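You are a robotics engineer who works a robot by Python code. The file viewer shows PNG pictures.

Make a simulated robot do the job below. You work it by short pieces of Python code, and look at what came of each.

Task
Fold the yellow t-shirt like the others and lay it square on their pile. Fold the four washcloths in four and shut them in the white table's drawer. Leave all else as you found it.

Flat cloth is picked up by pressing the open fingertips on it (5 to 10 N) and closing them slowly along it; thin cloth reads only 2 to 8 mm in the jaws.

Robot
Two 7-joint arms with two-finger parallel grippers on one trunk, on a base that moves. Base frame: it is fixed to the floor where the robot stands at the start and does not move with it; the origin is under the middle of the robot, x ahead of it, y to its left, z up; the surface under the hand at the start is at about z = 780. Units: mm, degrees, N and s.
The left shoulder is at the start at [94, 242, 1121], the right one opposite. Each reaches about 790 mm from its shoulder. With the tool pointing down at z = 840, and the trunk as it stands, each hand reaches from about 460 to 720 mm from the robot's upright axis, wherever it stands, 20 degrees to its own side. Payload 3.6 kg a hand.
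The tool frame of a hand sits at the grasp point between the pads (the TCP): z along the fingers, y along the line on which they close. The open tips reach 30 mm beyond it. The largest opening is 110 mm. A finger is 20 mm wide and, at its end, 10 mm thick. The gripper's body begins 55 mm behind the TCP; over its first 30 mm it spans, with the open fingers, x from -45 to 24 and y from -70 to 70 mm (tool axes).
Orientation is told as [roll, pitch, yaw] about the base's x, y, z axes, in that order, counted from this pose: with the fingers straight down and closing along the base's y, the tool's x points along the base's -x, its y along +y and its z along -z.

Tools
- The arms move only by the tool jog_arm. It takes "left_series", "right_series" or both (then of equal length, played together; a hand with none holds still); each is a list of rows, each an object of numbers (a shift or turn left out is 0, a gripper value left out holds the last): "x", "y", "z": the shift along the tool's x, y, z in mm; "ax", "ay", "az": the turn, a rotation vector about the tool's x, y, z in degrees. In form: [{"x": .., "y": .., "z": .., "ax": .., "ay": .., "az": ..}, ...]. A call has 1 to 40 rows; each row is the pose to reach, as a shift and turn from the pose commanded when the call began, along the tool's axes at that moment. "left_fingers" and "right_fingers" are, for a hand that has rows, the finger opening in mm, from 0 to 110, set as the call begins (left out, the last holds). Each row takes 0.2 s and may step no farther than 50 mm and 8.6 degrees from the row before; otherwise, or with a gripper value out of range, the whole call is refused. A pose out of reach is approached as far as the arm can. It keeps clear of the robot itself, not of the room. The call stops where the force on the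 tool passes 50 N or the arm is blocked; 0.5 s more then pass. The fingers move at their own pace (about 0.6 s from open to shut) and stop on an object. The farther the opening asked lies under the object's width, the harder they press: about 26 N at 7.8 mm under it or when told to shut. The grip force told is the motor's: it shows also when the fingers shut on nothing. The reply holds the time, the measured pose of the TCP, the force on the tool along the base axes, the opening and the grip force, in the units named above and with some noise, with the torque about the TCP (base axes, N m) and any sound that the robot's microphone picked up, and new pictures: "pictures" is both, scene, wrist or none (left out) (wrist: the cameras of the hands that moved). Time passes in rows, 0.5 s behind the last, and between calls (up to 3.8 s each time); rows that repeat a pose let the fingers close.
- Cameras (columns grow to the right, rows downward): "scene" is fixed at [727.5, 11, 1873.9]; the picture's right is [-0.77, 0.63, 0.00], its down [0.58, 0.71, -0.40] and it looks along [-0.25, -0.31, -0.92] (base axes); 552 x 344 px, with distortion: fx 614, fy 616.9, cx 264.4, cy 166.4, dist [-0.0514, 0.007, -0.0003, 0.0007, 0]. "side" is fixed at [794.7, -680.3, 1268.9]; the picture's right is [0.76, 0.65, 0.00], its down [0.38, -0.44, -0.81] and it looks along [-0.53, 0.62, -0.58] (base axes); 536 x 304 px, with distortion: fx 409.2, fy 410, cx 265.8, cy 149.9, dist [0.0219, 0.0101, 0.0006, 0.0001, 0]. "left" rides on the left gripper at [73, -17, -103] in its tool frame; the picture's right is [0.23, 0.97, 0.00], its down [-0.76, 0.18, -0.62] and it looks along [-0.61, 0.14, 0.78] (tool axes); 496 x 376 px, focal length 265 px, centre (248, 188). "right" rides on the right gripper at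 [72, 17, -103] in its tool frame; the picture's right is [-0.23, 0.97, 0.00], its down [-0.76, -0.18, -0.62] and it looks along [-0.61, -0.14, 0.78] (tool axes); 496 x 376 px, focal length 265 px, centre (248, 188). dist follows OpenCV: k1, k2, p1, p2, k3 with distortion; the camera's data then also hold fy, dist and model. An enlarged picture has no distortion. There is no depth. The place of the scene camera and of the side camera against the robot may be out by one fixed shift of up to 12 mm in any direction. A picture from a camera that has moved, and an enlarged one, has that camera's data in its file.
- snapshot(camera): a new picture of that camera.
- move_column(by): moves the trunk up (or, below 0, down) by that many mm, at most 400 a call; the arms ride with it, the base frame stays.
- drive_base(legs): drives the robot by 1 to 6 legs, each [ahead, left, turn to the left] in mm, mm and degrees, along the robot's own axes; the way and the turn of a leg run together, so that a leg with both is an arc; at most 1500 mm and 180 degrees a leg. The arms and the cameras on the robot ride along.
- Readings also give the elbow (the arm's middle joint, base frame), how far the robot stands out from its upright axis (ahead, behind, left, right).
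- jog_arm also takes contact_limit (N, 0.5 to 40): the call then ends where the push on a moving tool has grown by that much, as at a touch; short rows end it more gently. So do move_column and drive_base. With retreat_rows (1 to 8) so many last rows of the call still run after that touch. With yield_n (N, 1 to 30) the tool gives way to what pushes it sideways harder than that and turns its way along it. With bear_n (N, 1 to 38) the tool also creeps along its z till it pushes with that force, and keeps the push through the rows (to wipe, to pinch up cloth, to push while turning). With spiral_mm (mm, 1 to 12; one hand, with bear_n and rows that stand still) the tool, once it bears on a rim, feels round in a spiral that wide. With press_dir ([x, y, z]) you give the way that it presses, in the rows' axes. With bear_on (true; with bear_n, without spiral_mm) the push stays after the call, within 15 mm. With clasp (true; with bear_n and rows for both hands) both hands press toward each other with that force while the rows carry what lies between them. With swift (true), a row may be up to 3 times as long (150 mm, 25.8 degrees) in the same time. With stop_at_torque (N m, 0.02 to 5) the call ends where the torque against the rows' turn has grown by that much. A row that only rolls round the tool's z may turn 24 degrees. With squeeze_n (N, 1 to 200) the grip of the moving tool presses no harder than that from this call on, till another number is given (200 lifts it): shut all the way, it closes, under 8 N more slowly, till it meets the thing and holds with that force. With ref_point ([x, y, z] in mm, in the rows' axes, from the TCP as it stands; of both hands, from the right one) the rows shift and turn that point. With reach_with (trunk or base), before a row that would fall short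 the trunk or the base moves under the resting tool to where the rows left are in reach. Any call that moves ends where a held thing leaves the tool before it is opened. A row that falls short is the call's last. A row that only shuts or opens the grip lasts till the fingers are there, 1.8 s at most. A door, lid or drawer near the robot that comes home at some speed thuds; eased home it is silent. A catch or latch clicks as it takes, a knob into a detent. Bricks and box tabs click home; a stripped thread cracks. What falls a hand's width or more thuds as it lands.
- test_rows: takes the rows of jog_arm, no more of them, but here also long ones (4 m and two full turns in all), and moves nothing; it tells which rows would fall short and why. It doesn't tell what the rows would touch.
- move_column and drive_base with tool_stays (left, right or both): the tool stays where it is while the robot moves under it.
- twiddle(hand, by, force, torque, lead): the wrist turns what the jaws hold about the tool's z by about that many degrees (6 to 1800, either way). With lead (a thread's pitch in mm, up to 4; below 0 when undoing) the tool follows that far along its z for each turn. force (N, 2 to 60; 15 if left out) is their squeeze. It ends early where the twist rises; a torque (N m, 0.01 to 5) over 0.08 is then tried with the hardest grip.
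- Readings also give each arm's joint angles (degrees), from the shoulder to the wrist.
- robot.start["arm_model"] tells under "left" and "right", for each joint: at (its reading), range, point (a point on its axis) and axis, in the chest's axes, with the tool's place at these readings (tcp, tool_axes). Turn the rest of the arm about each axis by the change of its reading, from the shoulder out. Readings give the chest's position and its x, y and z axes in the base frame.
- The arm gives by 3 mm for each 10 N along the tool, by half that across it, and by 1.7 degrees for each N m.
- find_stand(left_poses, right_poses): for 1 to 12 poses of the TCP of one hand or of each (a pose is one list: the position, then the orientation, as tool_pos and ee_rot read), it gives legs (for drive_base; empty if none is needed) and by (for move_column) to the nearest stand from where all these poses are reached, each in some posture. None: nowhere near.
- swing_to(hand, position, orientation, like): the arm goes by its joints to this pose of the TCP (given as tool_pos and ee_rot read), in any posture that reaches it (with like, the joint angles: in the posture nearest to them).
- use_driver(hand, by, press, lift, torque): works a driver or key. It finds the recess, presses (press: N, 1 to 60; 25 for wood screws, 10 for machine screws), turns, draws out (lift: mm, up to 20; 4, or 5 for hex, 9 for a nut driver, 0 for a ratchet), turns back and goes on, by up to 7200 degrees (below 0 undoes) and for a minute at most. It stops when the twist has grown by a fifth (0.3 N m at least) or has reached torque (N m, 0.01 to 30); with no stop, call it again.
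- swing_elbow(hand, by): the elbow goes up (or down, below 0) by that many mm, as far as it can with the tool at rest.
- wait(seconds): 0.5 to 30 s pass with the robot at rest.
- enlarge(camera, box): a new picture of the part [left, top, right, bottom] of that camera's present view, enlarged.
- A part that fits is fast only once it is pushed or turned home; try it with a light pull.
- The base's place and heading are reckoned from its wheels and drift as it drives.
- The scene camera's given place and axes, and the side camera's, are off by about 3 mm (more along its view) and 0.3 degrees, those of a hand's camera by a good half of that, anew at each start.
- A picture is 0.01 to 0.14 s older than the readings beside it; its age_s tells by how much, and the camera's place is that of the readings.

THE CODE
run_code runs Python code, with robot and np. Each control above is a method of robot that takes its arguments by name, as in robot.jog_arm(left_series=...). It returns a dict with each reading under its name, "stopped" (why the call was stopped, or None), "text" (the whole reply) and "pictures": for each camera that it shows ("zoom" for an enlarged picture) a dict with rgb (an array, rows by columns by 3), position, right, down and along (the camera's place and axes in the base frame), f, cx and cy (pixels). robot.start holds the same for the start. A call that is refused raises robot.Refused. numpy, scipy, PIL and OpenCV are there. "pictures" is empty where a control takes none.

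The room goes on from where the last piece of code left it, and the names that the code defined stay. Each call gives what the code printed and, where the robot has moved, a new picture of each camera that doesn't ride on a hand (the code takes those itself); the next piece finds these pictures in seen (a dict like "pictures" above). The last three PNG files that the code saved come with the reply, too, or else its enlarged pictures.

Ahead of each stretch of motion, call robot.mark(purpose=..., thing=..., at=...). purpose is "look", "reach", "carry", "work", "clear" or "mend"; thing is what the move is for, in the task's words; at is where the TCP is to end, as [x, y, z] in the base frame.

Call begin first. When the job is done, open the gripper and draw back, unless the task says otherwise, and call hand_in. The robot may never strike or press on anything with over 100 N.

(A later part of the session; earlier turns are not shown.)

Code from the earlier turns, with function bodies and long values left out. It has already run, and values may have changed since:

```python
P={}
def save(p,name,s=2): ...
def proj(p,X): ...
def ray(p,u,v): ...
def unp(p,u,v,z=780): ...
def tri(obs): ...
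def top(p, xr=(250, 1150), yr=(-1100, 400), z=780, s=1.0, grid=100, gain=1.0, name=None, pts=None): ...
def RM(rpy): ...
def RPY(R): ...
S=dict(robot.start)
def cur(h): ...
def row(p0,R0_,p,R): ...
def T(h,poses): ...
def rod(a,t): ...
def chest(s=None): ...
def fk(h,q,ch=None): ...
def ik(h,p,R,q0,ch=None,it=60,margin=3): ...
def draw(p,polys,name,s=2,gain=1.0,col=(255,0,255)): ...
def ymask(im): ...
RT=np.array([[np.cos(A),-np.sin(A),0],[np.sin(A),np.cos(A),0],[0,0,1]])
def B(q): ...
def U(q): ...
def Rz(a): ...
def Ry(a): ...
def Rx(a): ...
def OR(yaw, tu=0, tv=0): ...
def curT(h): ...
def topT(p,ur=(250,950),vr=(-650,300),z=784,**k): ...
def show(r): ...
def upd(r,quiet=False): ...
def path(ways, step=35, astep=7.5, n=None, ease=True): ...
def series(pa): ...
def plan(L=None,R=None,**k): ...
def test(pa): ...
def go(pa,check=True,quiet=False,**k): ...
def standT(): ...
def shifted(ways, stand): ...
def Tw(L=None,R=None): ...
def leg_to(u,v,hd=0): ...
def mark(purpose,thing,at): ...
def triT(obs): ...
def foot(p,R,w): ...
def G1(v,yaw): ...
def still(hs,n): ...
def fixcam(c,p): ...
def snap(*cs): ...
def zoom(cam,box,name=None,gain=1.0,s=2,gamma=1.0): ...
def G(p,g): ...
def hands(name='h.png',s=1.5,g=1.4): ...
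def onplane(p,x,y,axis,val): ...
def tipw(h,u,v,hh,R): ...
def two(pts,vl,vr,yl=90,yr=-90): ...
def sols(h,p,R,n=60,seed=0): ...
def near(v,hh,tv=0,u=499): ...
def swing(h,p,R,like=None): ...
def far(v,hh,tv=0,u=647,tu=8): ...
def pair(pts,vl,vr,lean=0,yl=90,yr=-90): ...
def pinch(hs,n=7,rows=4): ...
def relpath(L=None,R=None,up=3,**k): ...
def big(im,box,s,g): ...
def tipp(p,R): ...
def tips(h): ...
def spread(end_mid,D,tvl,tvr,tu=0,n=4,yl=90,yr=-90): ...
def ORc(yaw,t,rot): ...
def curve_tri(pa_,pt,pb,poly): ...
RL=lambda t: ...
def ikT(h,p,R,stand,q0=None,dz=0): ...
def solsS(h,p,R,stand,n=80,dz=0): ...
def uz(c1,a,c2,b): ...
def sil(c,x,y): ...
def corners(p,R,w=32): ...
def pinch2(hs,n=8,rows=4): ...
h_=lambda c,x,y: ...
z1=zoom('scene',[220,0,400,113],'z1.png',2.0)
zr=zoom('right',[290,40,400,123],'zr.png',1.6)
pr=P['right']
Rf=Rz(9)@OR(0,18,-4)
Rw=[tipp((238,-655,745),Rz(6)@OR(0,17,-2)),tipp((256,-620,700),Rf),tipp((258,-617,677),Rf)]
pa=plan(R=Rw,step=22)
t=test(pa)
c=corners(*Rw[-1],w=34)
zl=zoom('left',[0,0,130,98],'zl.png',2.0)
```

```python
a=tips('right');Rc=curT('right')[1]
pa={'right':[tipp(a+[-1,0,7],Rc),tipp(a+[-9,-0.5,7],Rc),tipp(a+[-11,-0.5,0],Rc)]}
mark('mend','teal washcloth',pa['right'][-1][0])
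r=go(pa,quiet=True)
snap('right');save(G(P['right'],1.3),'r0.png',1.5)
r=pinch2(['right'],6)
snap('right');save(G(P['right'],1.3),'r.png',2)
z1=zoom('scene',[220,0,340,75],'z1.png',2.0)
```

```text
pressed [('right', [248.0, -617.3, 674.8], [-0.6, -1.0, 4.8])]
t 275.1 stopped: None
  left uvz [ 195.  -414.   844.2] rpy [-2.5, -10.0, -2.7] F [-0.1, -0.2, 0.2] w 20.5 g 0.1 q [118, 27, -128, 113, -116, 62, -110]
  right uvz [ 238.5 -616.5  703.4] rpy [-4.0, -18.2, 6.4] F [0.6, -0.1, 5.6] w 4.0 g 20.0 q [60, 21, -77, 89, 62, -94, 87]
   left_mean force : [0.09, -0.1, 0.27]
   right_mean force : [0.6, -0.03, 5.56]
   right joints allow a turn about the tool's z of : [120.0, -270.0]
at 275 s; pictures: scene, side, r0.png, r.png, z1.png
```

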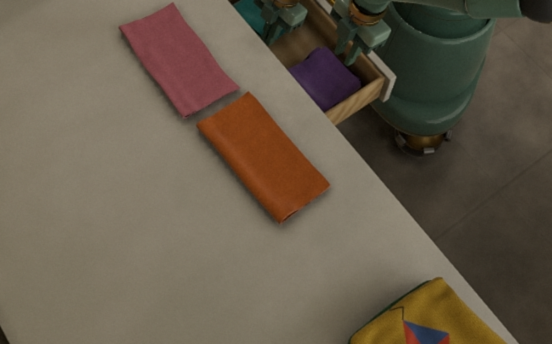

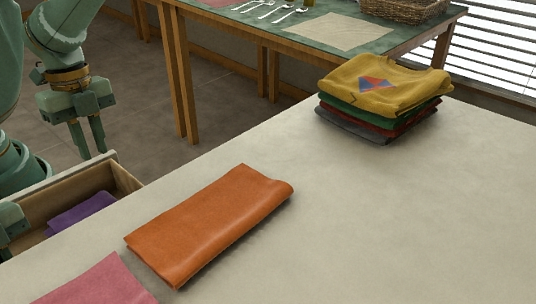

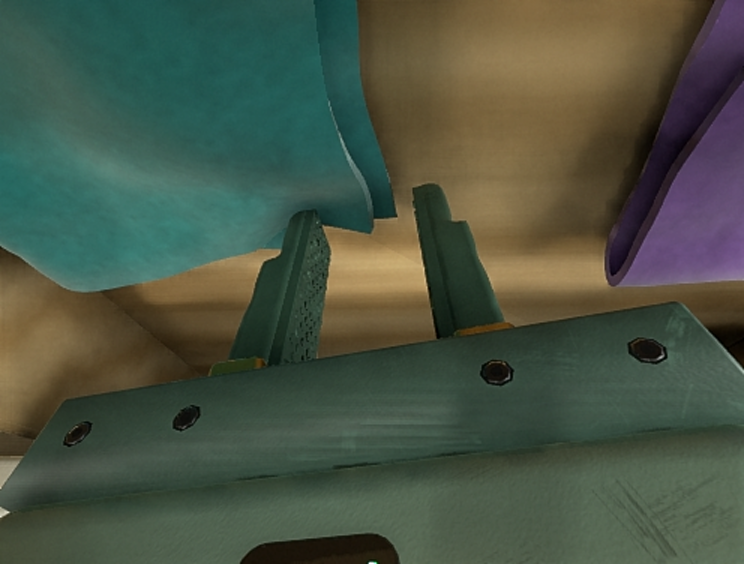

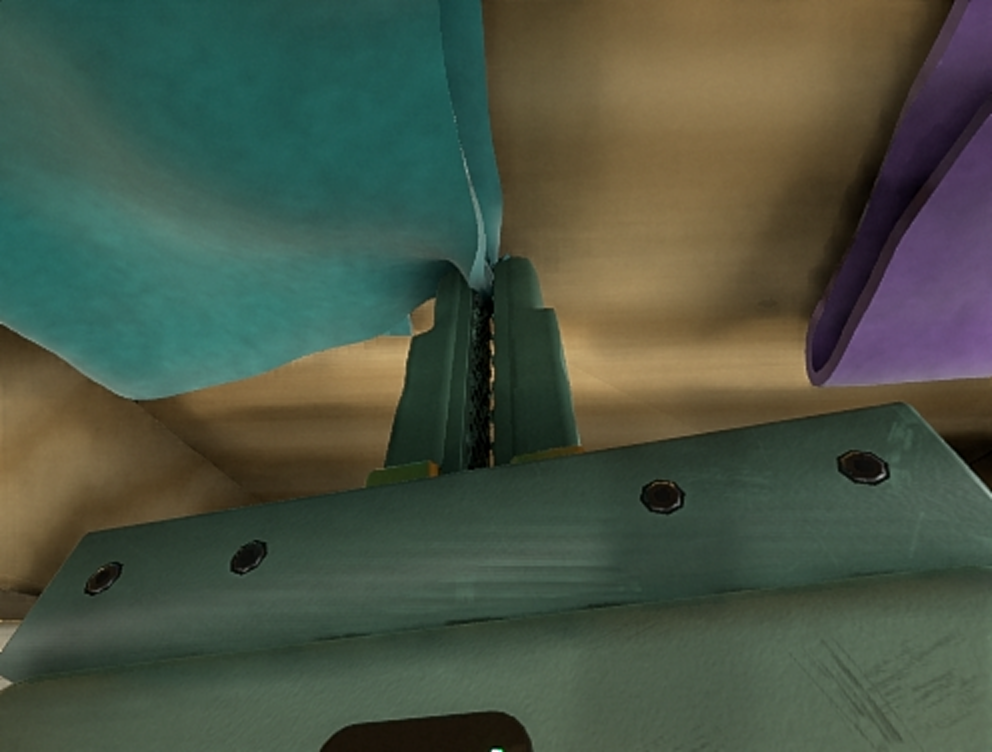

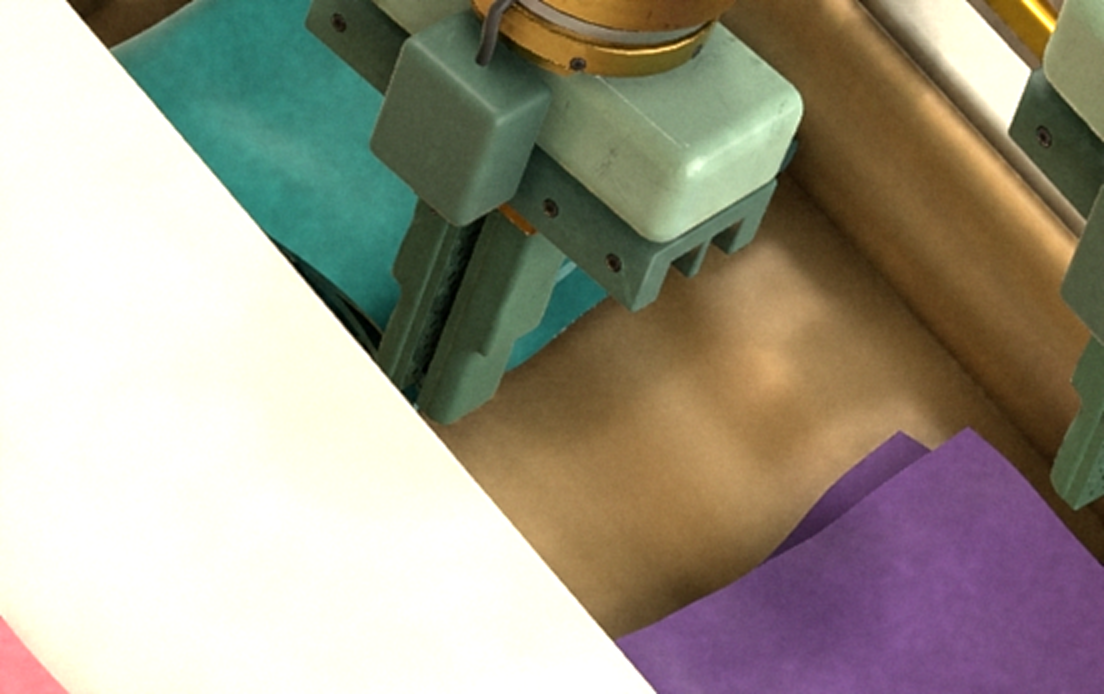

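```python
a=tips('right');print(a.round(1))
Rw=[tipp(a+[0,-2,12],Rz(9)@OR(0,18,-4)),tipp(a+[6,-18,30],Rz(5)@OR(0,18,-7)),tipp(a+[14,-40,27],Rz(-1)@OR(0,19,-12))]
pa=plan(R=Rw,step=10,astep=4);t=test(pa);print(len(pa['right']),t)
print(corners(*Rw[-1],w=4).round()[[0,2,4,6]])
mark('mend','teal washcloth',Rw[-1][0])
r=go(pa,squeeze_n=200)
snap('left','right');hands('h0.png',g=1.3)
z1=zoom('scene',[220,0,340,75],'z1.png',2.0)
zl=zoom('left',[0,0,130,98],'zl.png',2.0)
```

```text
[ 248.1 -617.   675. ]
7 every row is in reach
[[ 276. -706.  809.]
 [ 279. -569.  780.]
 [ 211. -709.  787.]
 [ 213. -573.  758.]]
t 277.0 stopped: None
  left uvz [ 195.2 -414.1  844.1] rpy [-2.5, -10.0, -2.7] F [0.1, -0.3, 0.4] w 20.5 g 0.0 q [118, 27, -128, 113, -116, 62, -110]
  right uvz [ 251.8 -651.1  727.1] rpy [-13.1, -18.5, -0.2] F [0.0, 0.1, 0.2] w 4.0 g 19.1 q [63, 21, -77, 89, 67, -110, 100]
   right joints allow a turn about the tool's z of : [120.0, -280.0]
at 277 s; pictures: scene, side, h0.png, z1.png, zl.png
```

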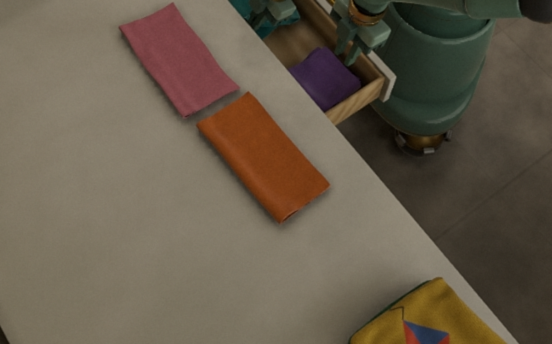

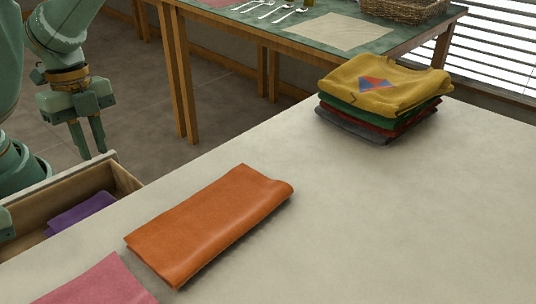

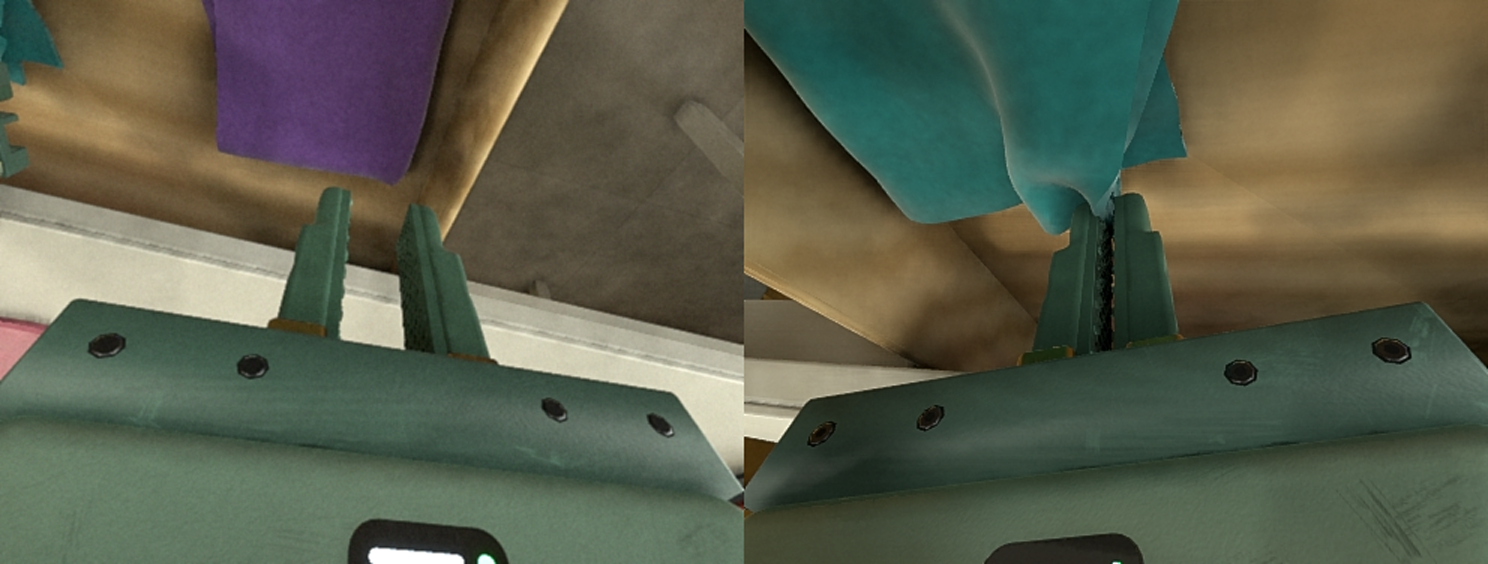

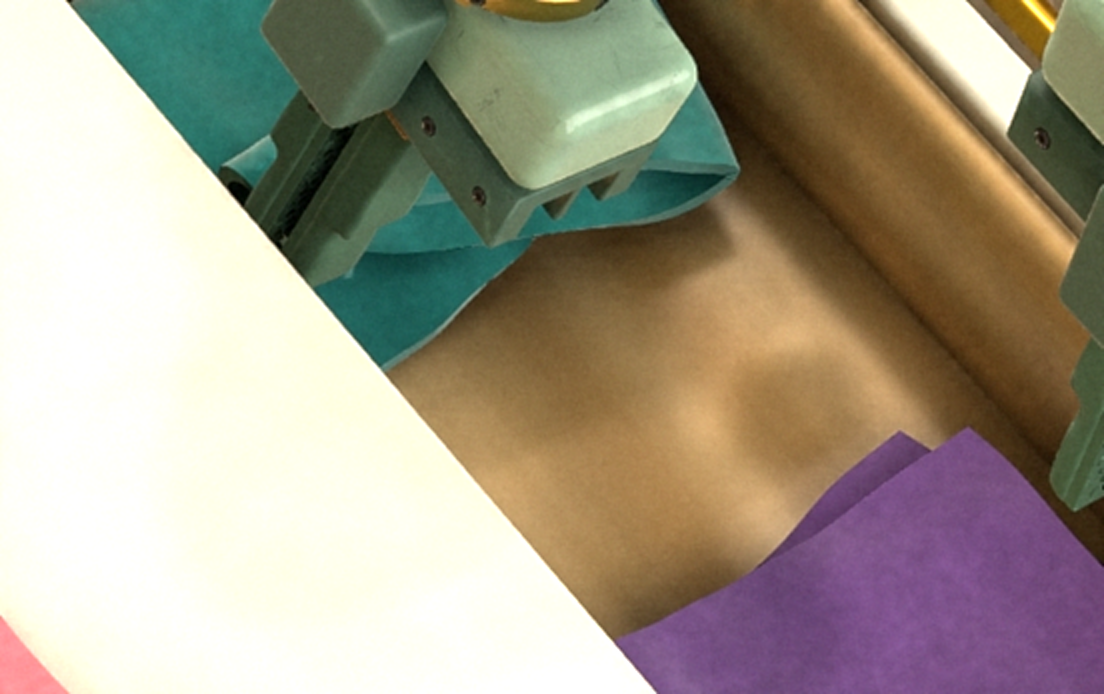

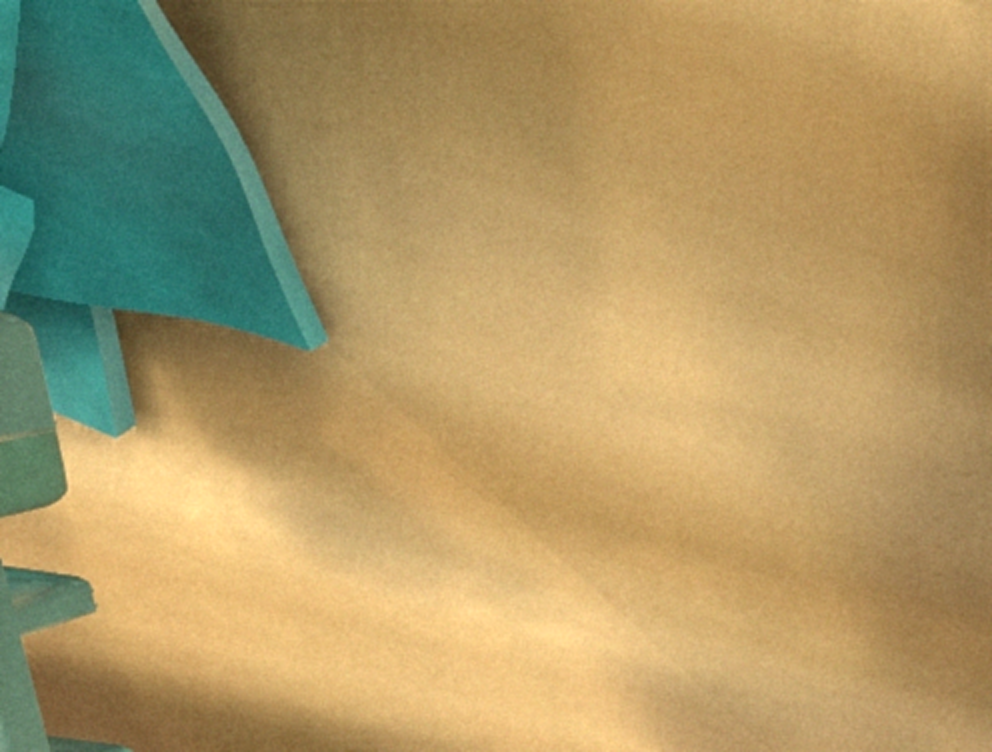

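```python
print('3rd',triT([(P['right'],294.7,104.7),h_(zl,310,349)]),'bottom',onplane(zl,117/2,436/2,2,665))
Rw=[tipp((262,-656,730),Rz(-1)@OR(0,18,-14)),tipp((263,-668,755),Rz(-1)@OR(0,18,-16)),tipp((265,-694,750),Rz(-2)@OR(0,18,-18)),tipp((265,-688,722),Rz(-2)@OR(0,18,-20)),tipp((264,-664,701),Rz(-2)@OR(0,18,-22)),tipp((263,-652,694),Rz(-2)@OR(0,18,-23))]
pa=plan(R=Rw,step=13,astep=4);t=test(pa);print(len(pa['right']),t)
c=corners(*Rw[-1],w=4);print(c.round()[[0,2,4,6]], Rw[-1][0]+Rw[-1][1]@[72,17,-103])
mark('mend','teal washcloth',Rw[-1][0])
r=go(pa)
snap('left','right');hands('h0.png',g=1.3)
z1=zoom('scene',[220,0,340,75],'z1.png',2.0)
zl=zoom('left',[0,0,130,98],'zl.png',2.0)
```

```text
3rd (array([ 261.8, -631.3,  665.5]), array([3.4, 3.4])) bottom [ 278.6 -660.4  665. ]
14 every row is in reach
[[ 279. -680.  809.]
 [ 283. -551.  754.]
 [ 213. -686.  789.]
 [ 217. -557.  734.]] [ 155.45901616 -591.83132007  783.31218702]
t 280.1 stopped: None
  left uvz [ 195.3 -414.1  844. ] rpy [-2.5, -10.0, -2.7] F [0.0, -0.2, 0.2] w 20.5 g 0.1 q [118, 27, -128, 113, -116, 62, -110]
  right uvz [ 254.8 -640.8  720.1] rpy [-23.8, -16.5, 1.5] F [0.0, -0.2, 0.3] w 4.0 g 19.1 q [64, 12, -80, 79, 69, -120, 104]
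   right joints allow a turn about the tool's z of : [110.0, -280.0]
at 280 s; pictures: scene, side, h0.png, z1.png, zl.png
```

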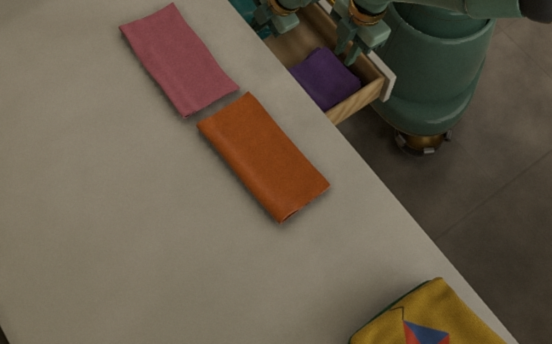

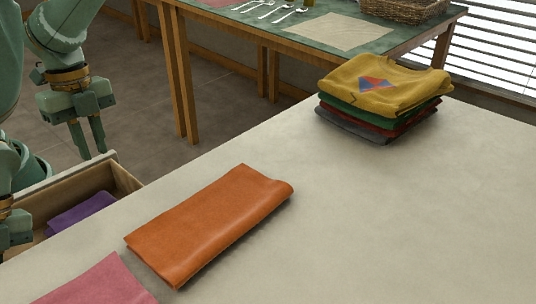

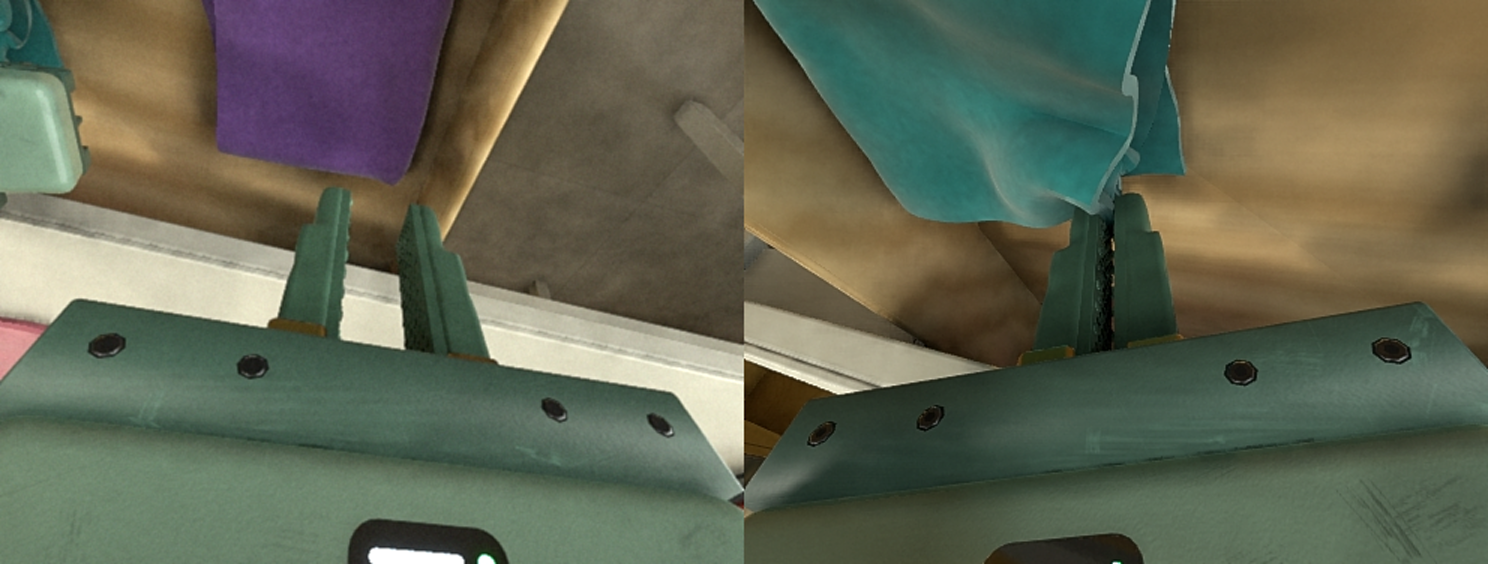

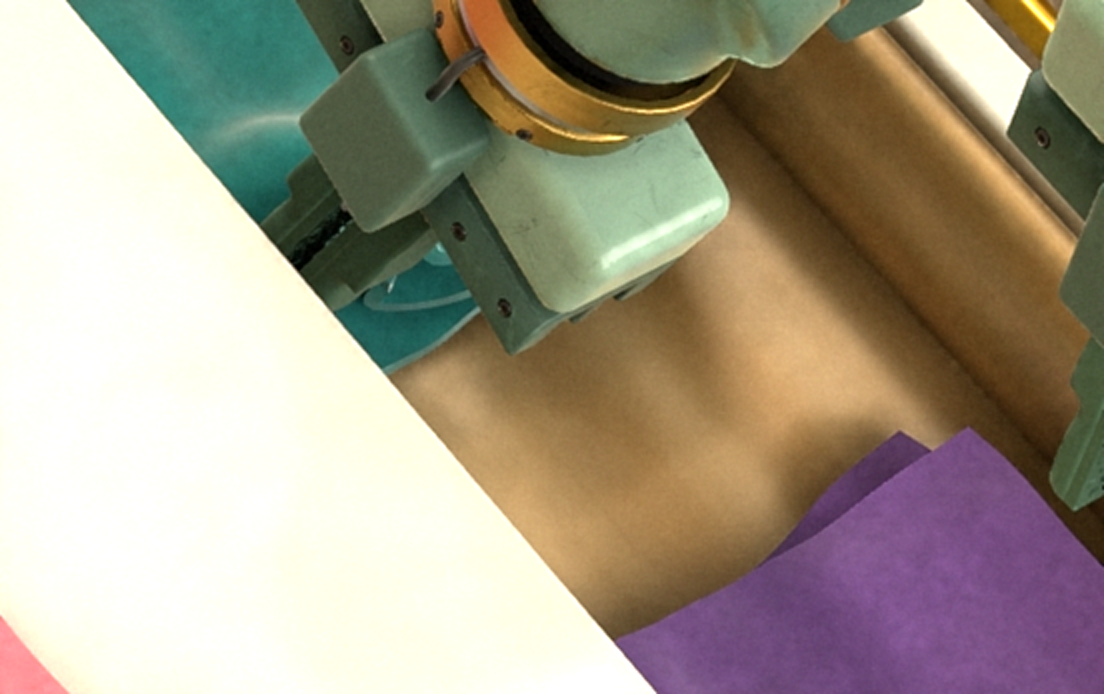

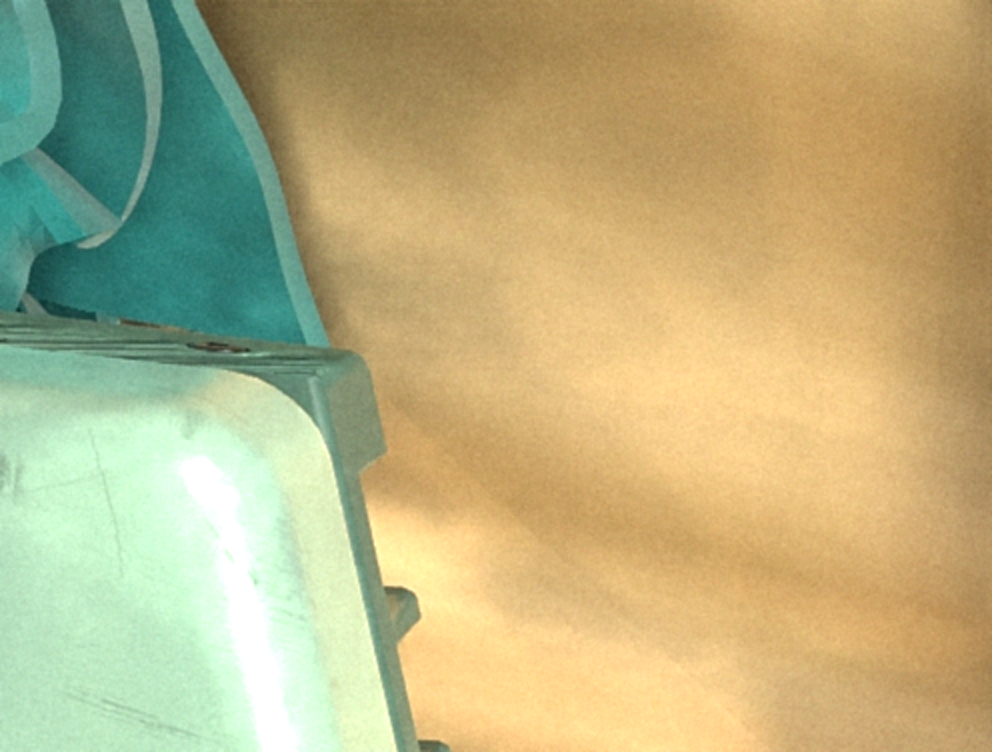

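```python
zr=zoom('right',[100,0,330,173],'zr.png',1.5)
topT(P['right'],(130,330),(-800,-580),z=688,s=3.5,grid=25,gain=1.6,name='tr.png')
z2=zoom('side',[0,200,110,290],'z2.png',2.4)
```

```text
at 280 s; pictures: zr.png, tr.png, z2.png
```

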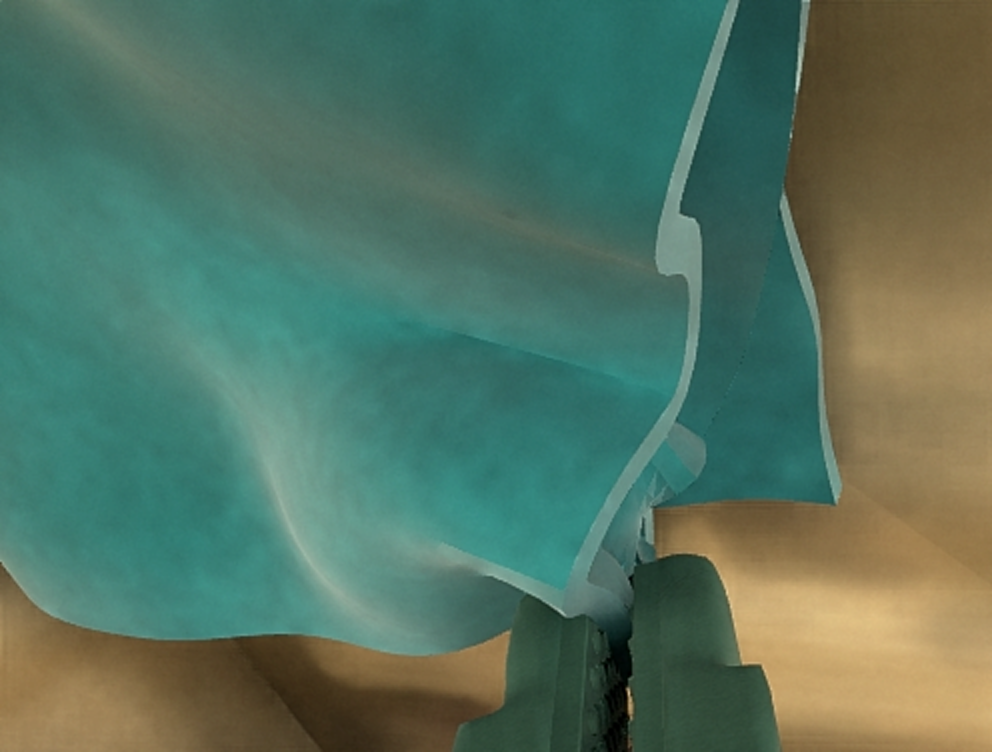

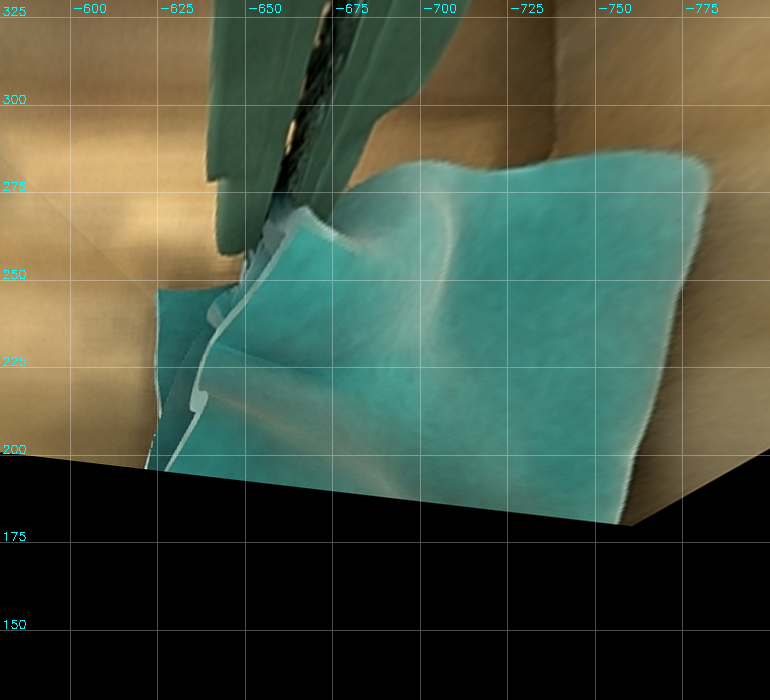

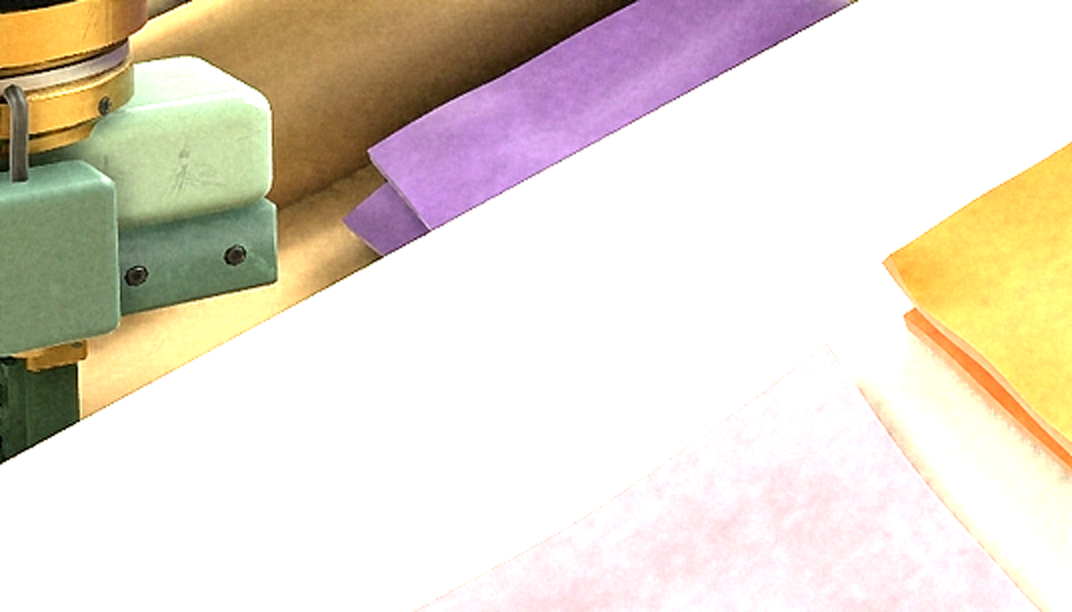

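```python
Rw=[tipp((272,-644,692),Rz(0)@OR(0,21,-23))]
pa=plan(R=Rw,step=5,astep=2);print(len(pa['right']),corners(*Rw[-1],w=4).round()[[0,2,4,6]])
mark('mend','teal washcloth',Rw[-1][0])
r=go(pa,quiet=True);print(r['right_contact_force'],r['right_gripper_width'])
snap('right');save(G(P['right'],1.4),'r0.png',1.6)
Rw=[tipp((269,-636,704),OR(0,20,-22)),tipp((256,-622,730),OR(0,17,-16)),tipp((215,-630,775),OR(0,10,-4))]
pa=relpath(None,Rw,up=2,step=16)
mark('clear','teal washcloth',Rw[-1][0])
r=go(pa,right_fingers=18)
snap('left','right');hands('h0.png',g=1.3)
z1=zoom('scene',[220,0,340,75],'z1.png',2.0)
```

```text
3 [[ 284. -671.  807.]
 [ 284. -542.  753.]
 [ 219. -681.  784.]
 [ 219. -552.  730.]]
[0.0, -0.3, 0.3] 4.0
t 283.4 stopped: None
  left uvz [ 195.3 -413.9  843.9] rpy [-2.5, -10.0, -2.7] F [0.0, -0.1, 0.2] w 20.5 g 0.0 q [119, 27, -128, 113, -116, 62, -110]
  right uvz [ 210.  -628.8  804.2] rpy [-4.3, -10.1, -2.5] F [-0.3, -0.1, -0.2] w 17.6 g 0.1 q [66, 24, -70, 102, 91, -124, 112]
   right joints allow a turn about the tool's z of : [60.0, -280.0]
at 283 s; pictures: scene, side, r0.png, h0.png, z1.png
```

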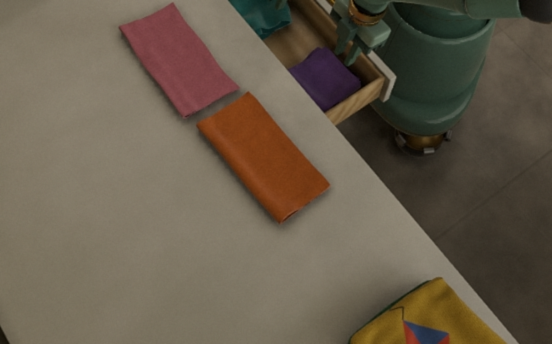

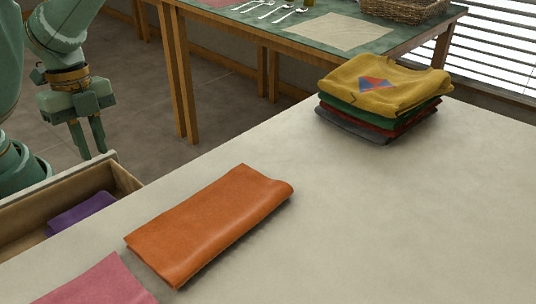

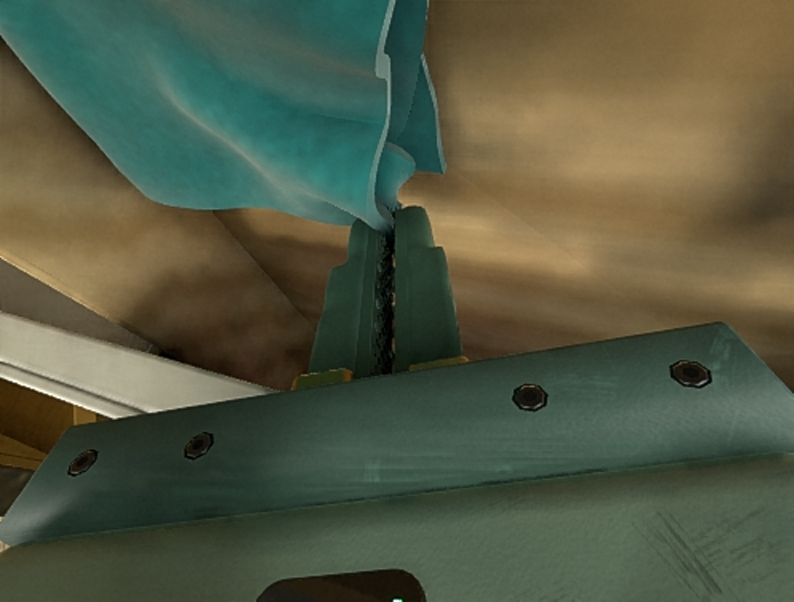

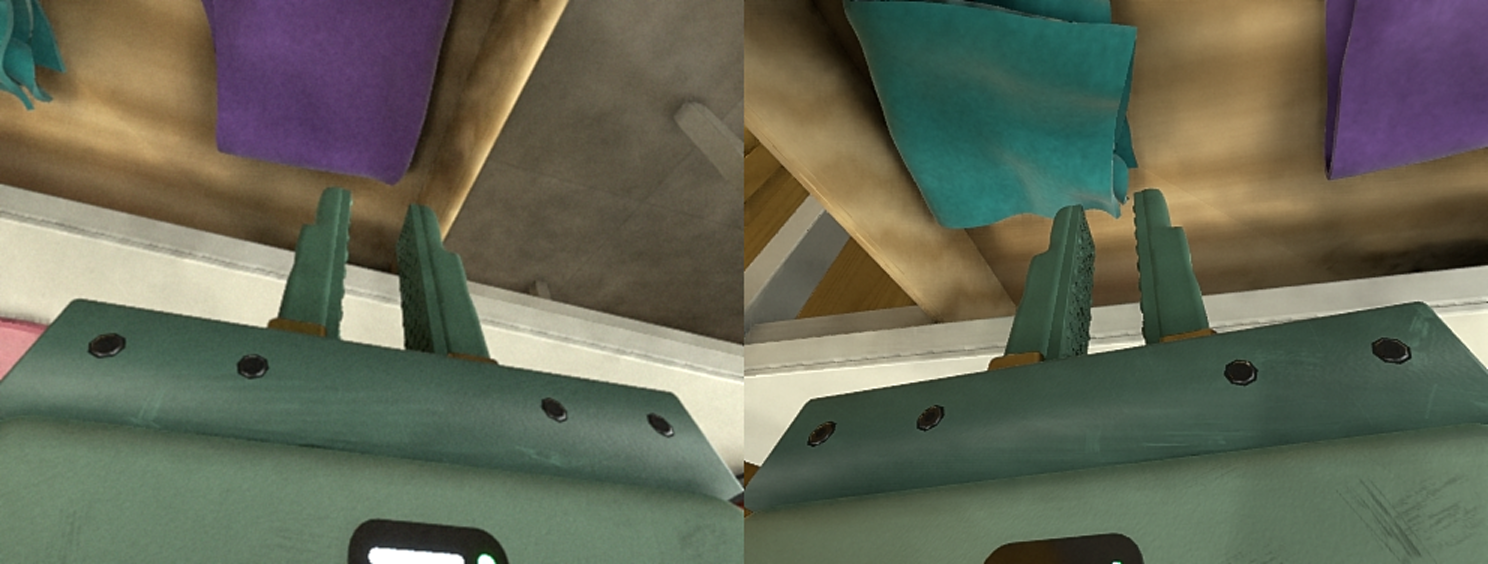

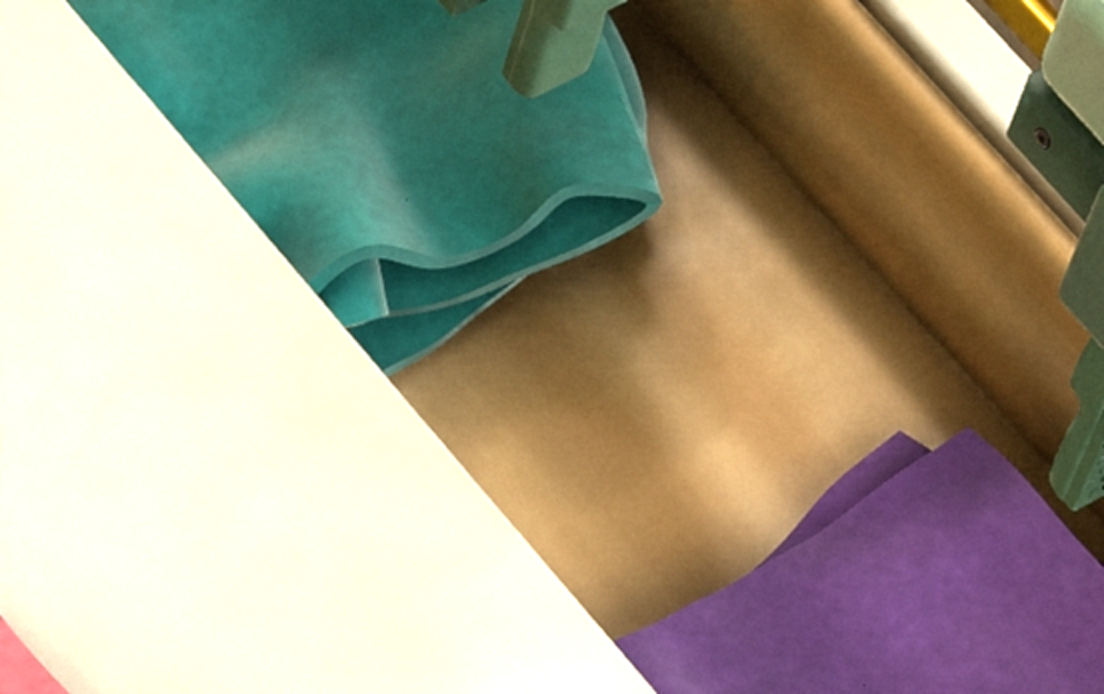

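```python
topT(P['right'],(120,330),(-800,-560),z=688,s=3.5,grid=25,gain=1.6,name='tr.png')
zr=zoom('right',[50,0,290,180],'zr.png',1.5);zl=zoom('left',[0,0,110,83],'zl.png',2.0)
```

```text
at 283 s; pictures: tr.png, zr.png, zl.png
```

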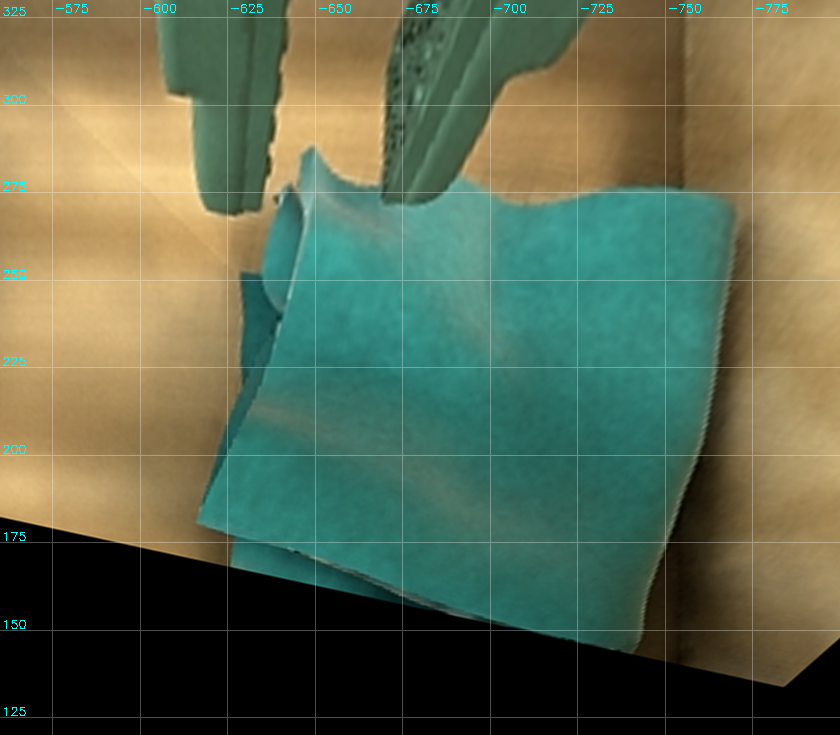

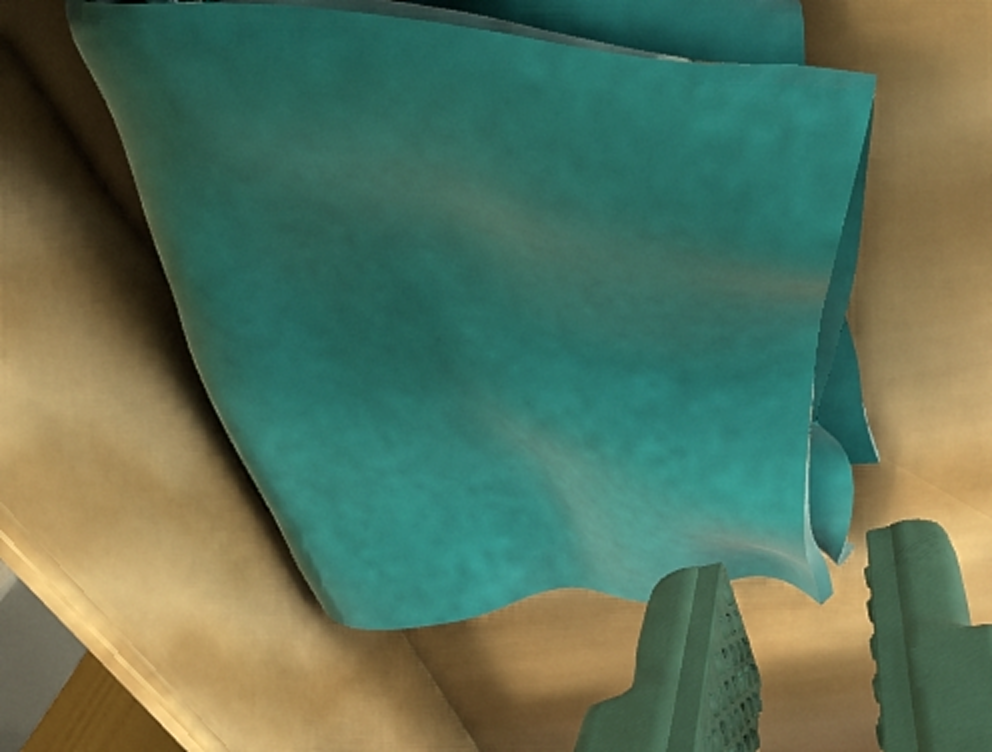

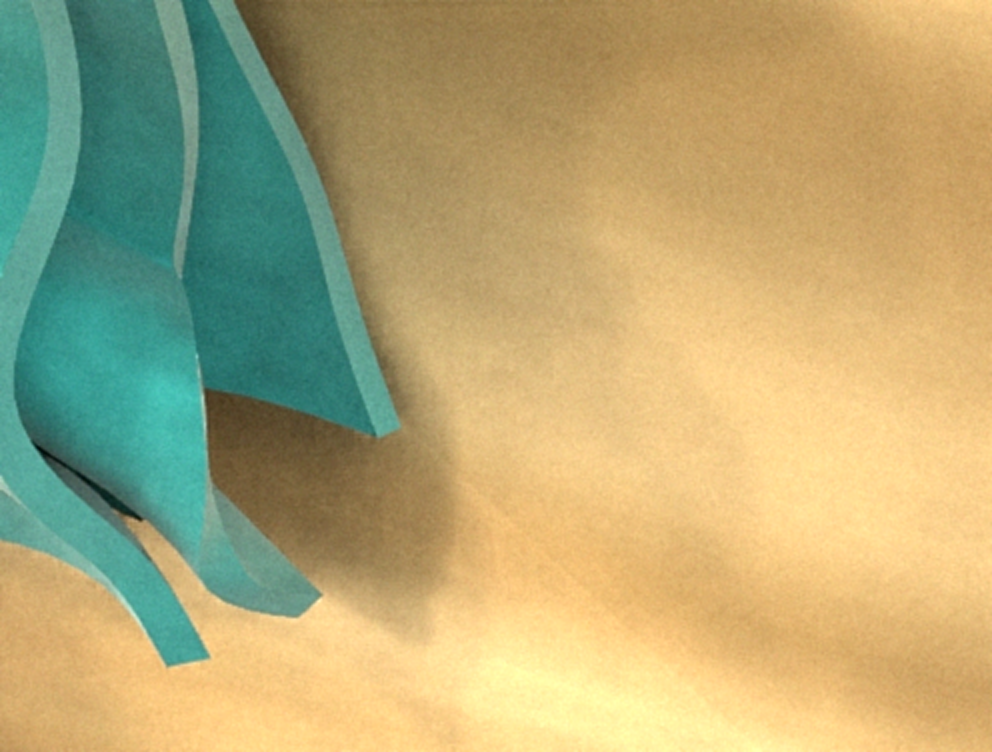

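```python
print('near corner',triT([h_(zr,874,85),h_(z1,660,200)]))
print('top far corner',triT([h_(zr,824,601),h_(zl,170,664)]))
print('2nd far corner',triT([h_(zr,850,552),h_(zl,315,600)]))
print('3rd',triT([h_(zr,878,461),h_(zl,378,436)]))
```

```text
near corner (array([ 177.7, -616.3,  702.7]), array([0.4, 0.4]))
top far corner (array([ 287.2, -648.7,  684.3]), array([2.7, 2.7]))
2nd far corner (array([ 285.7, -642.2,  667.9]), array([3.2, 3.2]))
3rd (array([ 265.5, -631.4,  662.5]), array([2.6, 2.6]))
at 283 s; pictures: none, as the robot has not moved
```

```python
Rh=OR(0,-6)
Rw=[tipp((170,-650,748),OR(0,0)),tipp((144,-660,719),Rh)]
pa=plan(R=Rw,step=24)
pull=[tipp((144-d,-660,719),OR(0,-6-6*d/150)) for d in np.linspace(0,150,11)[1:]]
print(test({'right':pa['right']+pull}))
q=S['right_joint angles']
for p,R in [Rw[-1]]+pull[4::5]:
    q,e=ik('right',B(p),RT@R,q);print(p.round(),q.round(),round(e),U(fk('right',q)[2][3]).round())
```

```text
every row is in reach
[ 147. -660.  749.] [  58.   30.  -69.  103.   99. -120.  106.] 0 [  22. -911.  933.]
[  74. -660.  749.] [  55.   34.  -73.  116.  101. -121.  117.] 0 [   2. -931.  928.]
[   0. -660.  748.] [  51.   37.  -78.  127.  100. -121.  126.] 0 [ -17. -944.  920.]
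at 283 s; pictures: scene, side
```

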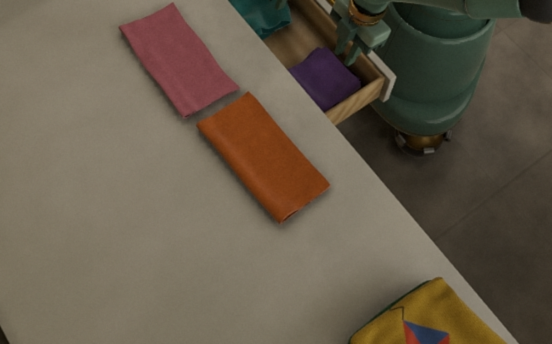

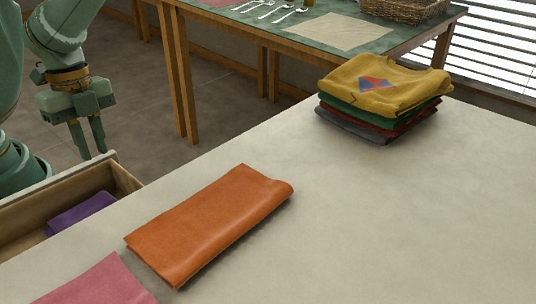

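```python
mark('reach','drawer',Rw[-1][0])
r=go(pa)
a=tips('right');print(a.round(1))
pa={'right':[tipp(a+[-d,0,0],OR(0,-6-4*d/150)) for d in np.linspace(0,148,11)[1:]]}
mark('work','drawer',pa['right'][-1][0])
r=go(pa,contact_limit=18);print(tips('right').round(1),r['text'][-300:])
snap('left','right');hands('h0.png',g=1.3)
z1=zoom('scene',[220,0,450,145],'z1.png',2.0)
```

```text
t 284.7 stopped: None
  left uvz [ 195.3 -414.1  844.1] rpy [-2.5, -10.0, -2.7] F [0.1, -0.2, 0.4] w 20.5 g 0.1 q [119, 27, -128, 113, -116, 62, -110]
  right uvz [ 146.8 -659.5  748.9] rpy [0.3, 6.0, -3.7] F [0.1, 0.2, 0.4] w 17.6 g 0.1 q [59, 30, -70, 103, 99, -119, 106]
   right joints allow a turn about the tool's z of : [70.0, -280.0]
[ 143.7 -659.3  719.1]
t 290.4 stopped: stopped in row 9 (right hand): the force on the tool changed by as much as was asked; the commanded pose now lies on the row's line, as far along as the tool got
  left uvz [ 195.5 -414.3  843.7] rpy [-2.5, -10.0, -2.7] F [0.0, 0.0, 0.2] w 20.5 g 0.0 q [118, 27, -128, 113, -116, 62, -110]
  right uvz [  33.1 -659.3  749.5] rpy [-0.2, 8.2, -4.2] F [3.1, 0.4, 0.3] w 18.0 g 0.3 q [54, 36, -77, 124, 98, -121, 124]
   right joints allow a turn about the tool's z of : [50.0, -310.0]
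   stopped in row 9 (right hand) : the force on the tool changed by as much as was asked; the commanded pose now lies on the row's line, as far along as the tool got
[  28.8 -659.4  719.8] 0.0]
chest position: [-242.9, -522.6, 1126.0]
chest axes: [[0.9763, -0.0583, -0.2084], [0.0596, 0.9982, -0.0001], [0.208, -0.0124, 0.978]]
stopped in row 9 (right hand): the force on the tool changed by as much as was asked; the commanded pose now lies on the row's line, as far along as the tool got
at 290 s; pictures: scene, side, h0.png, z1.png
```

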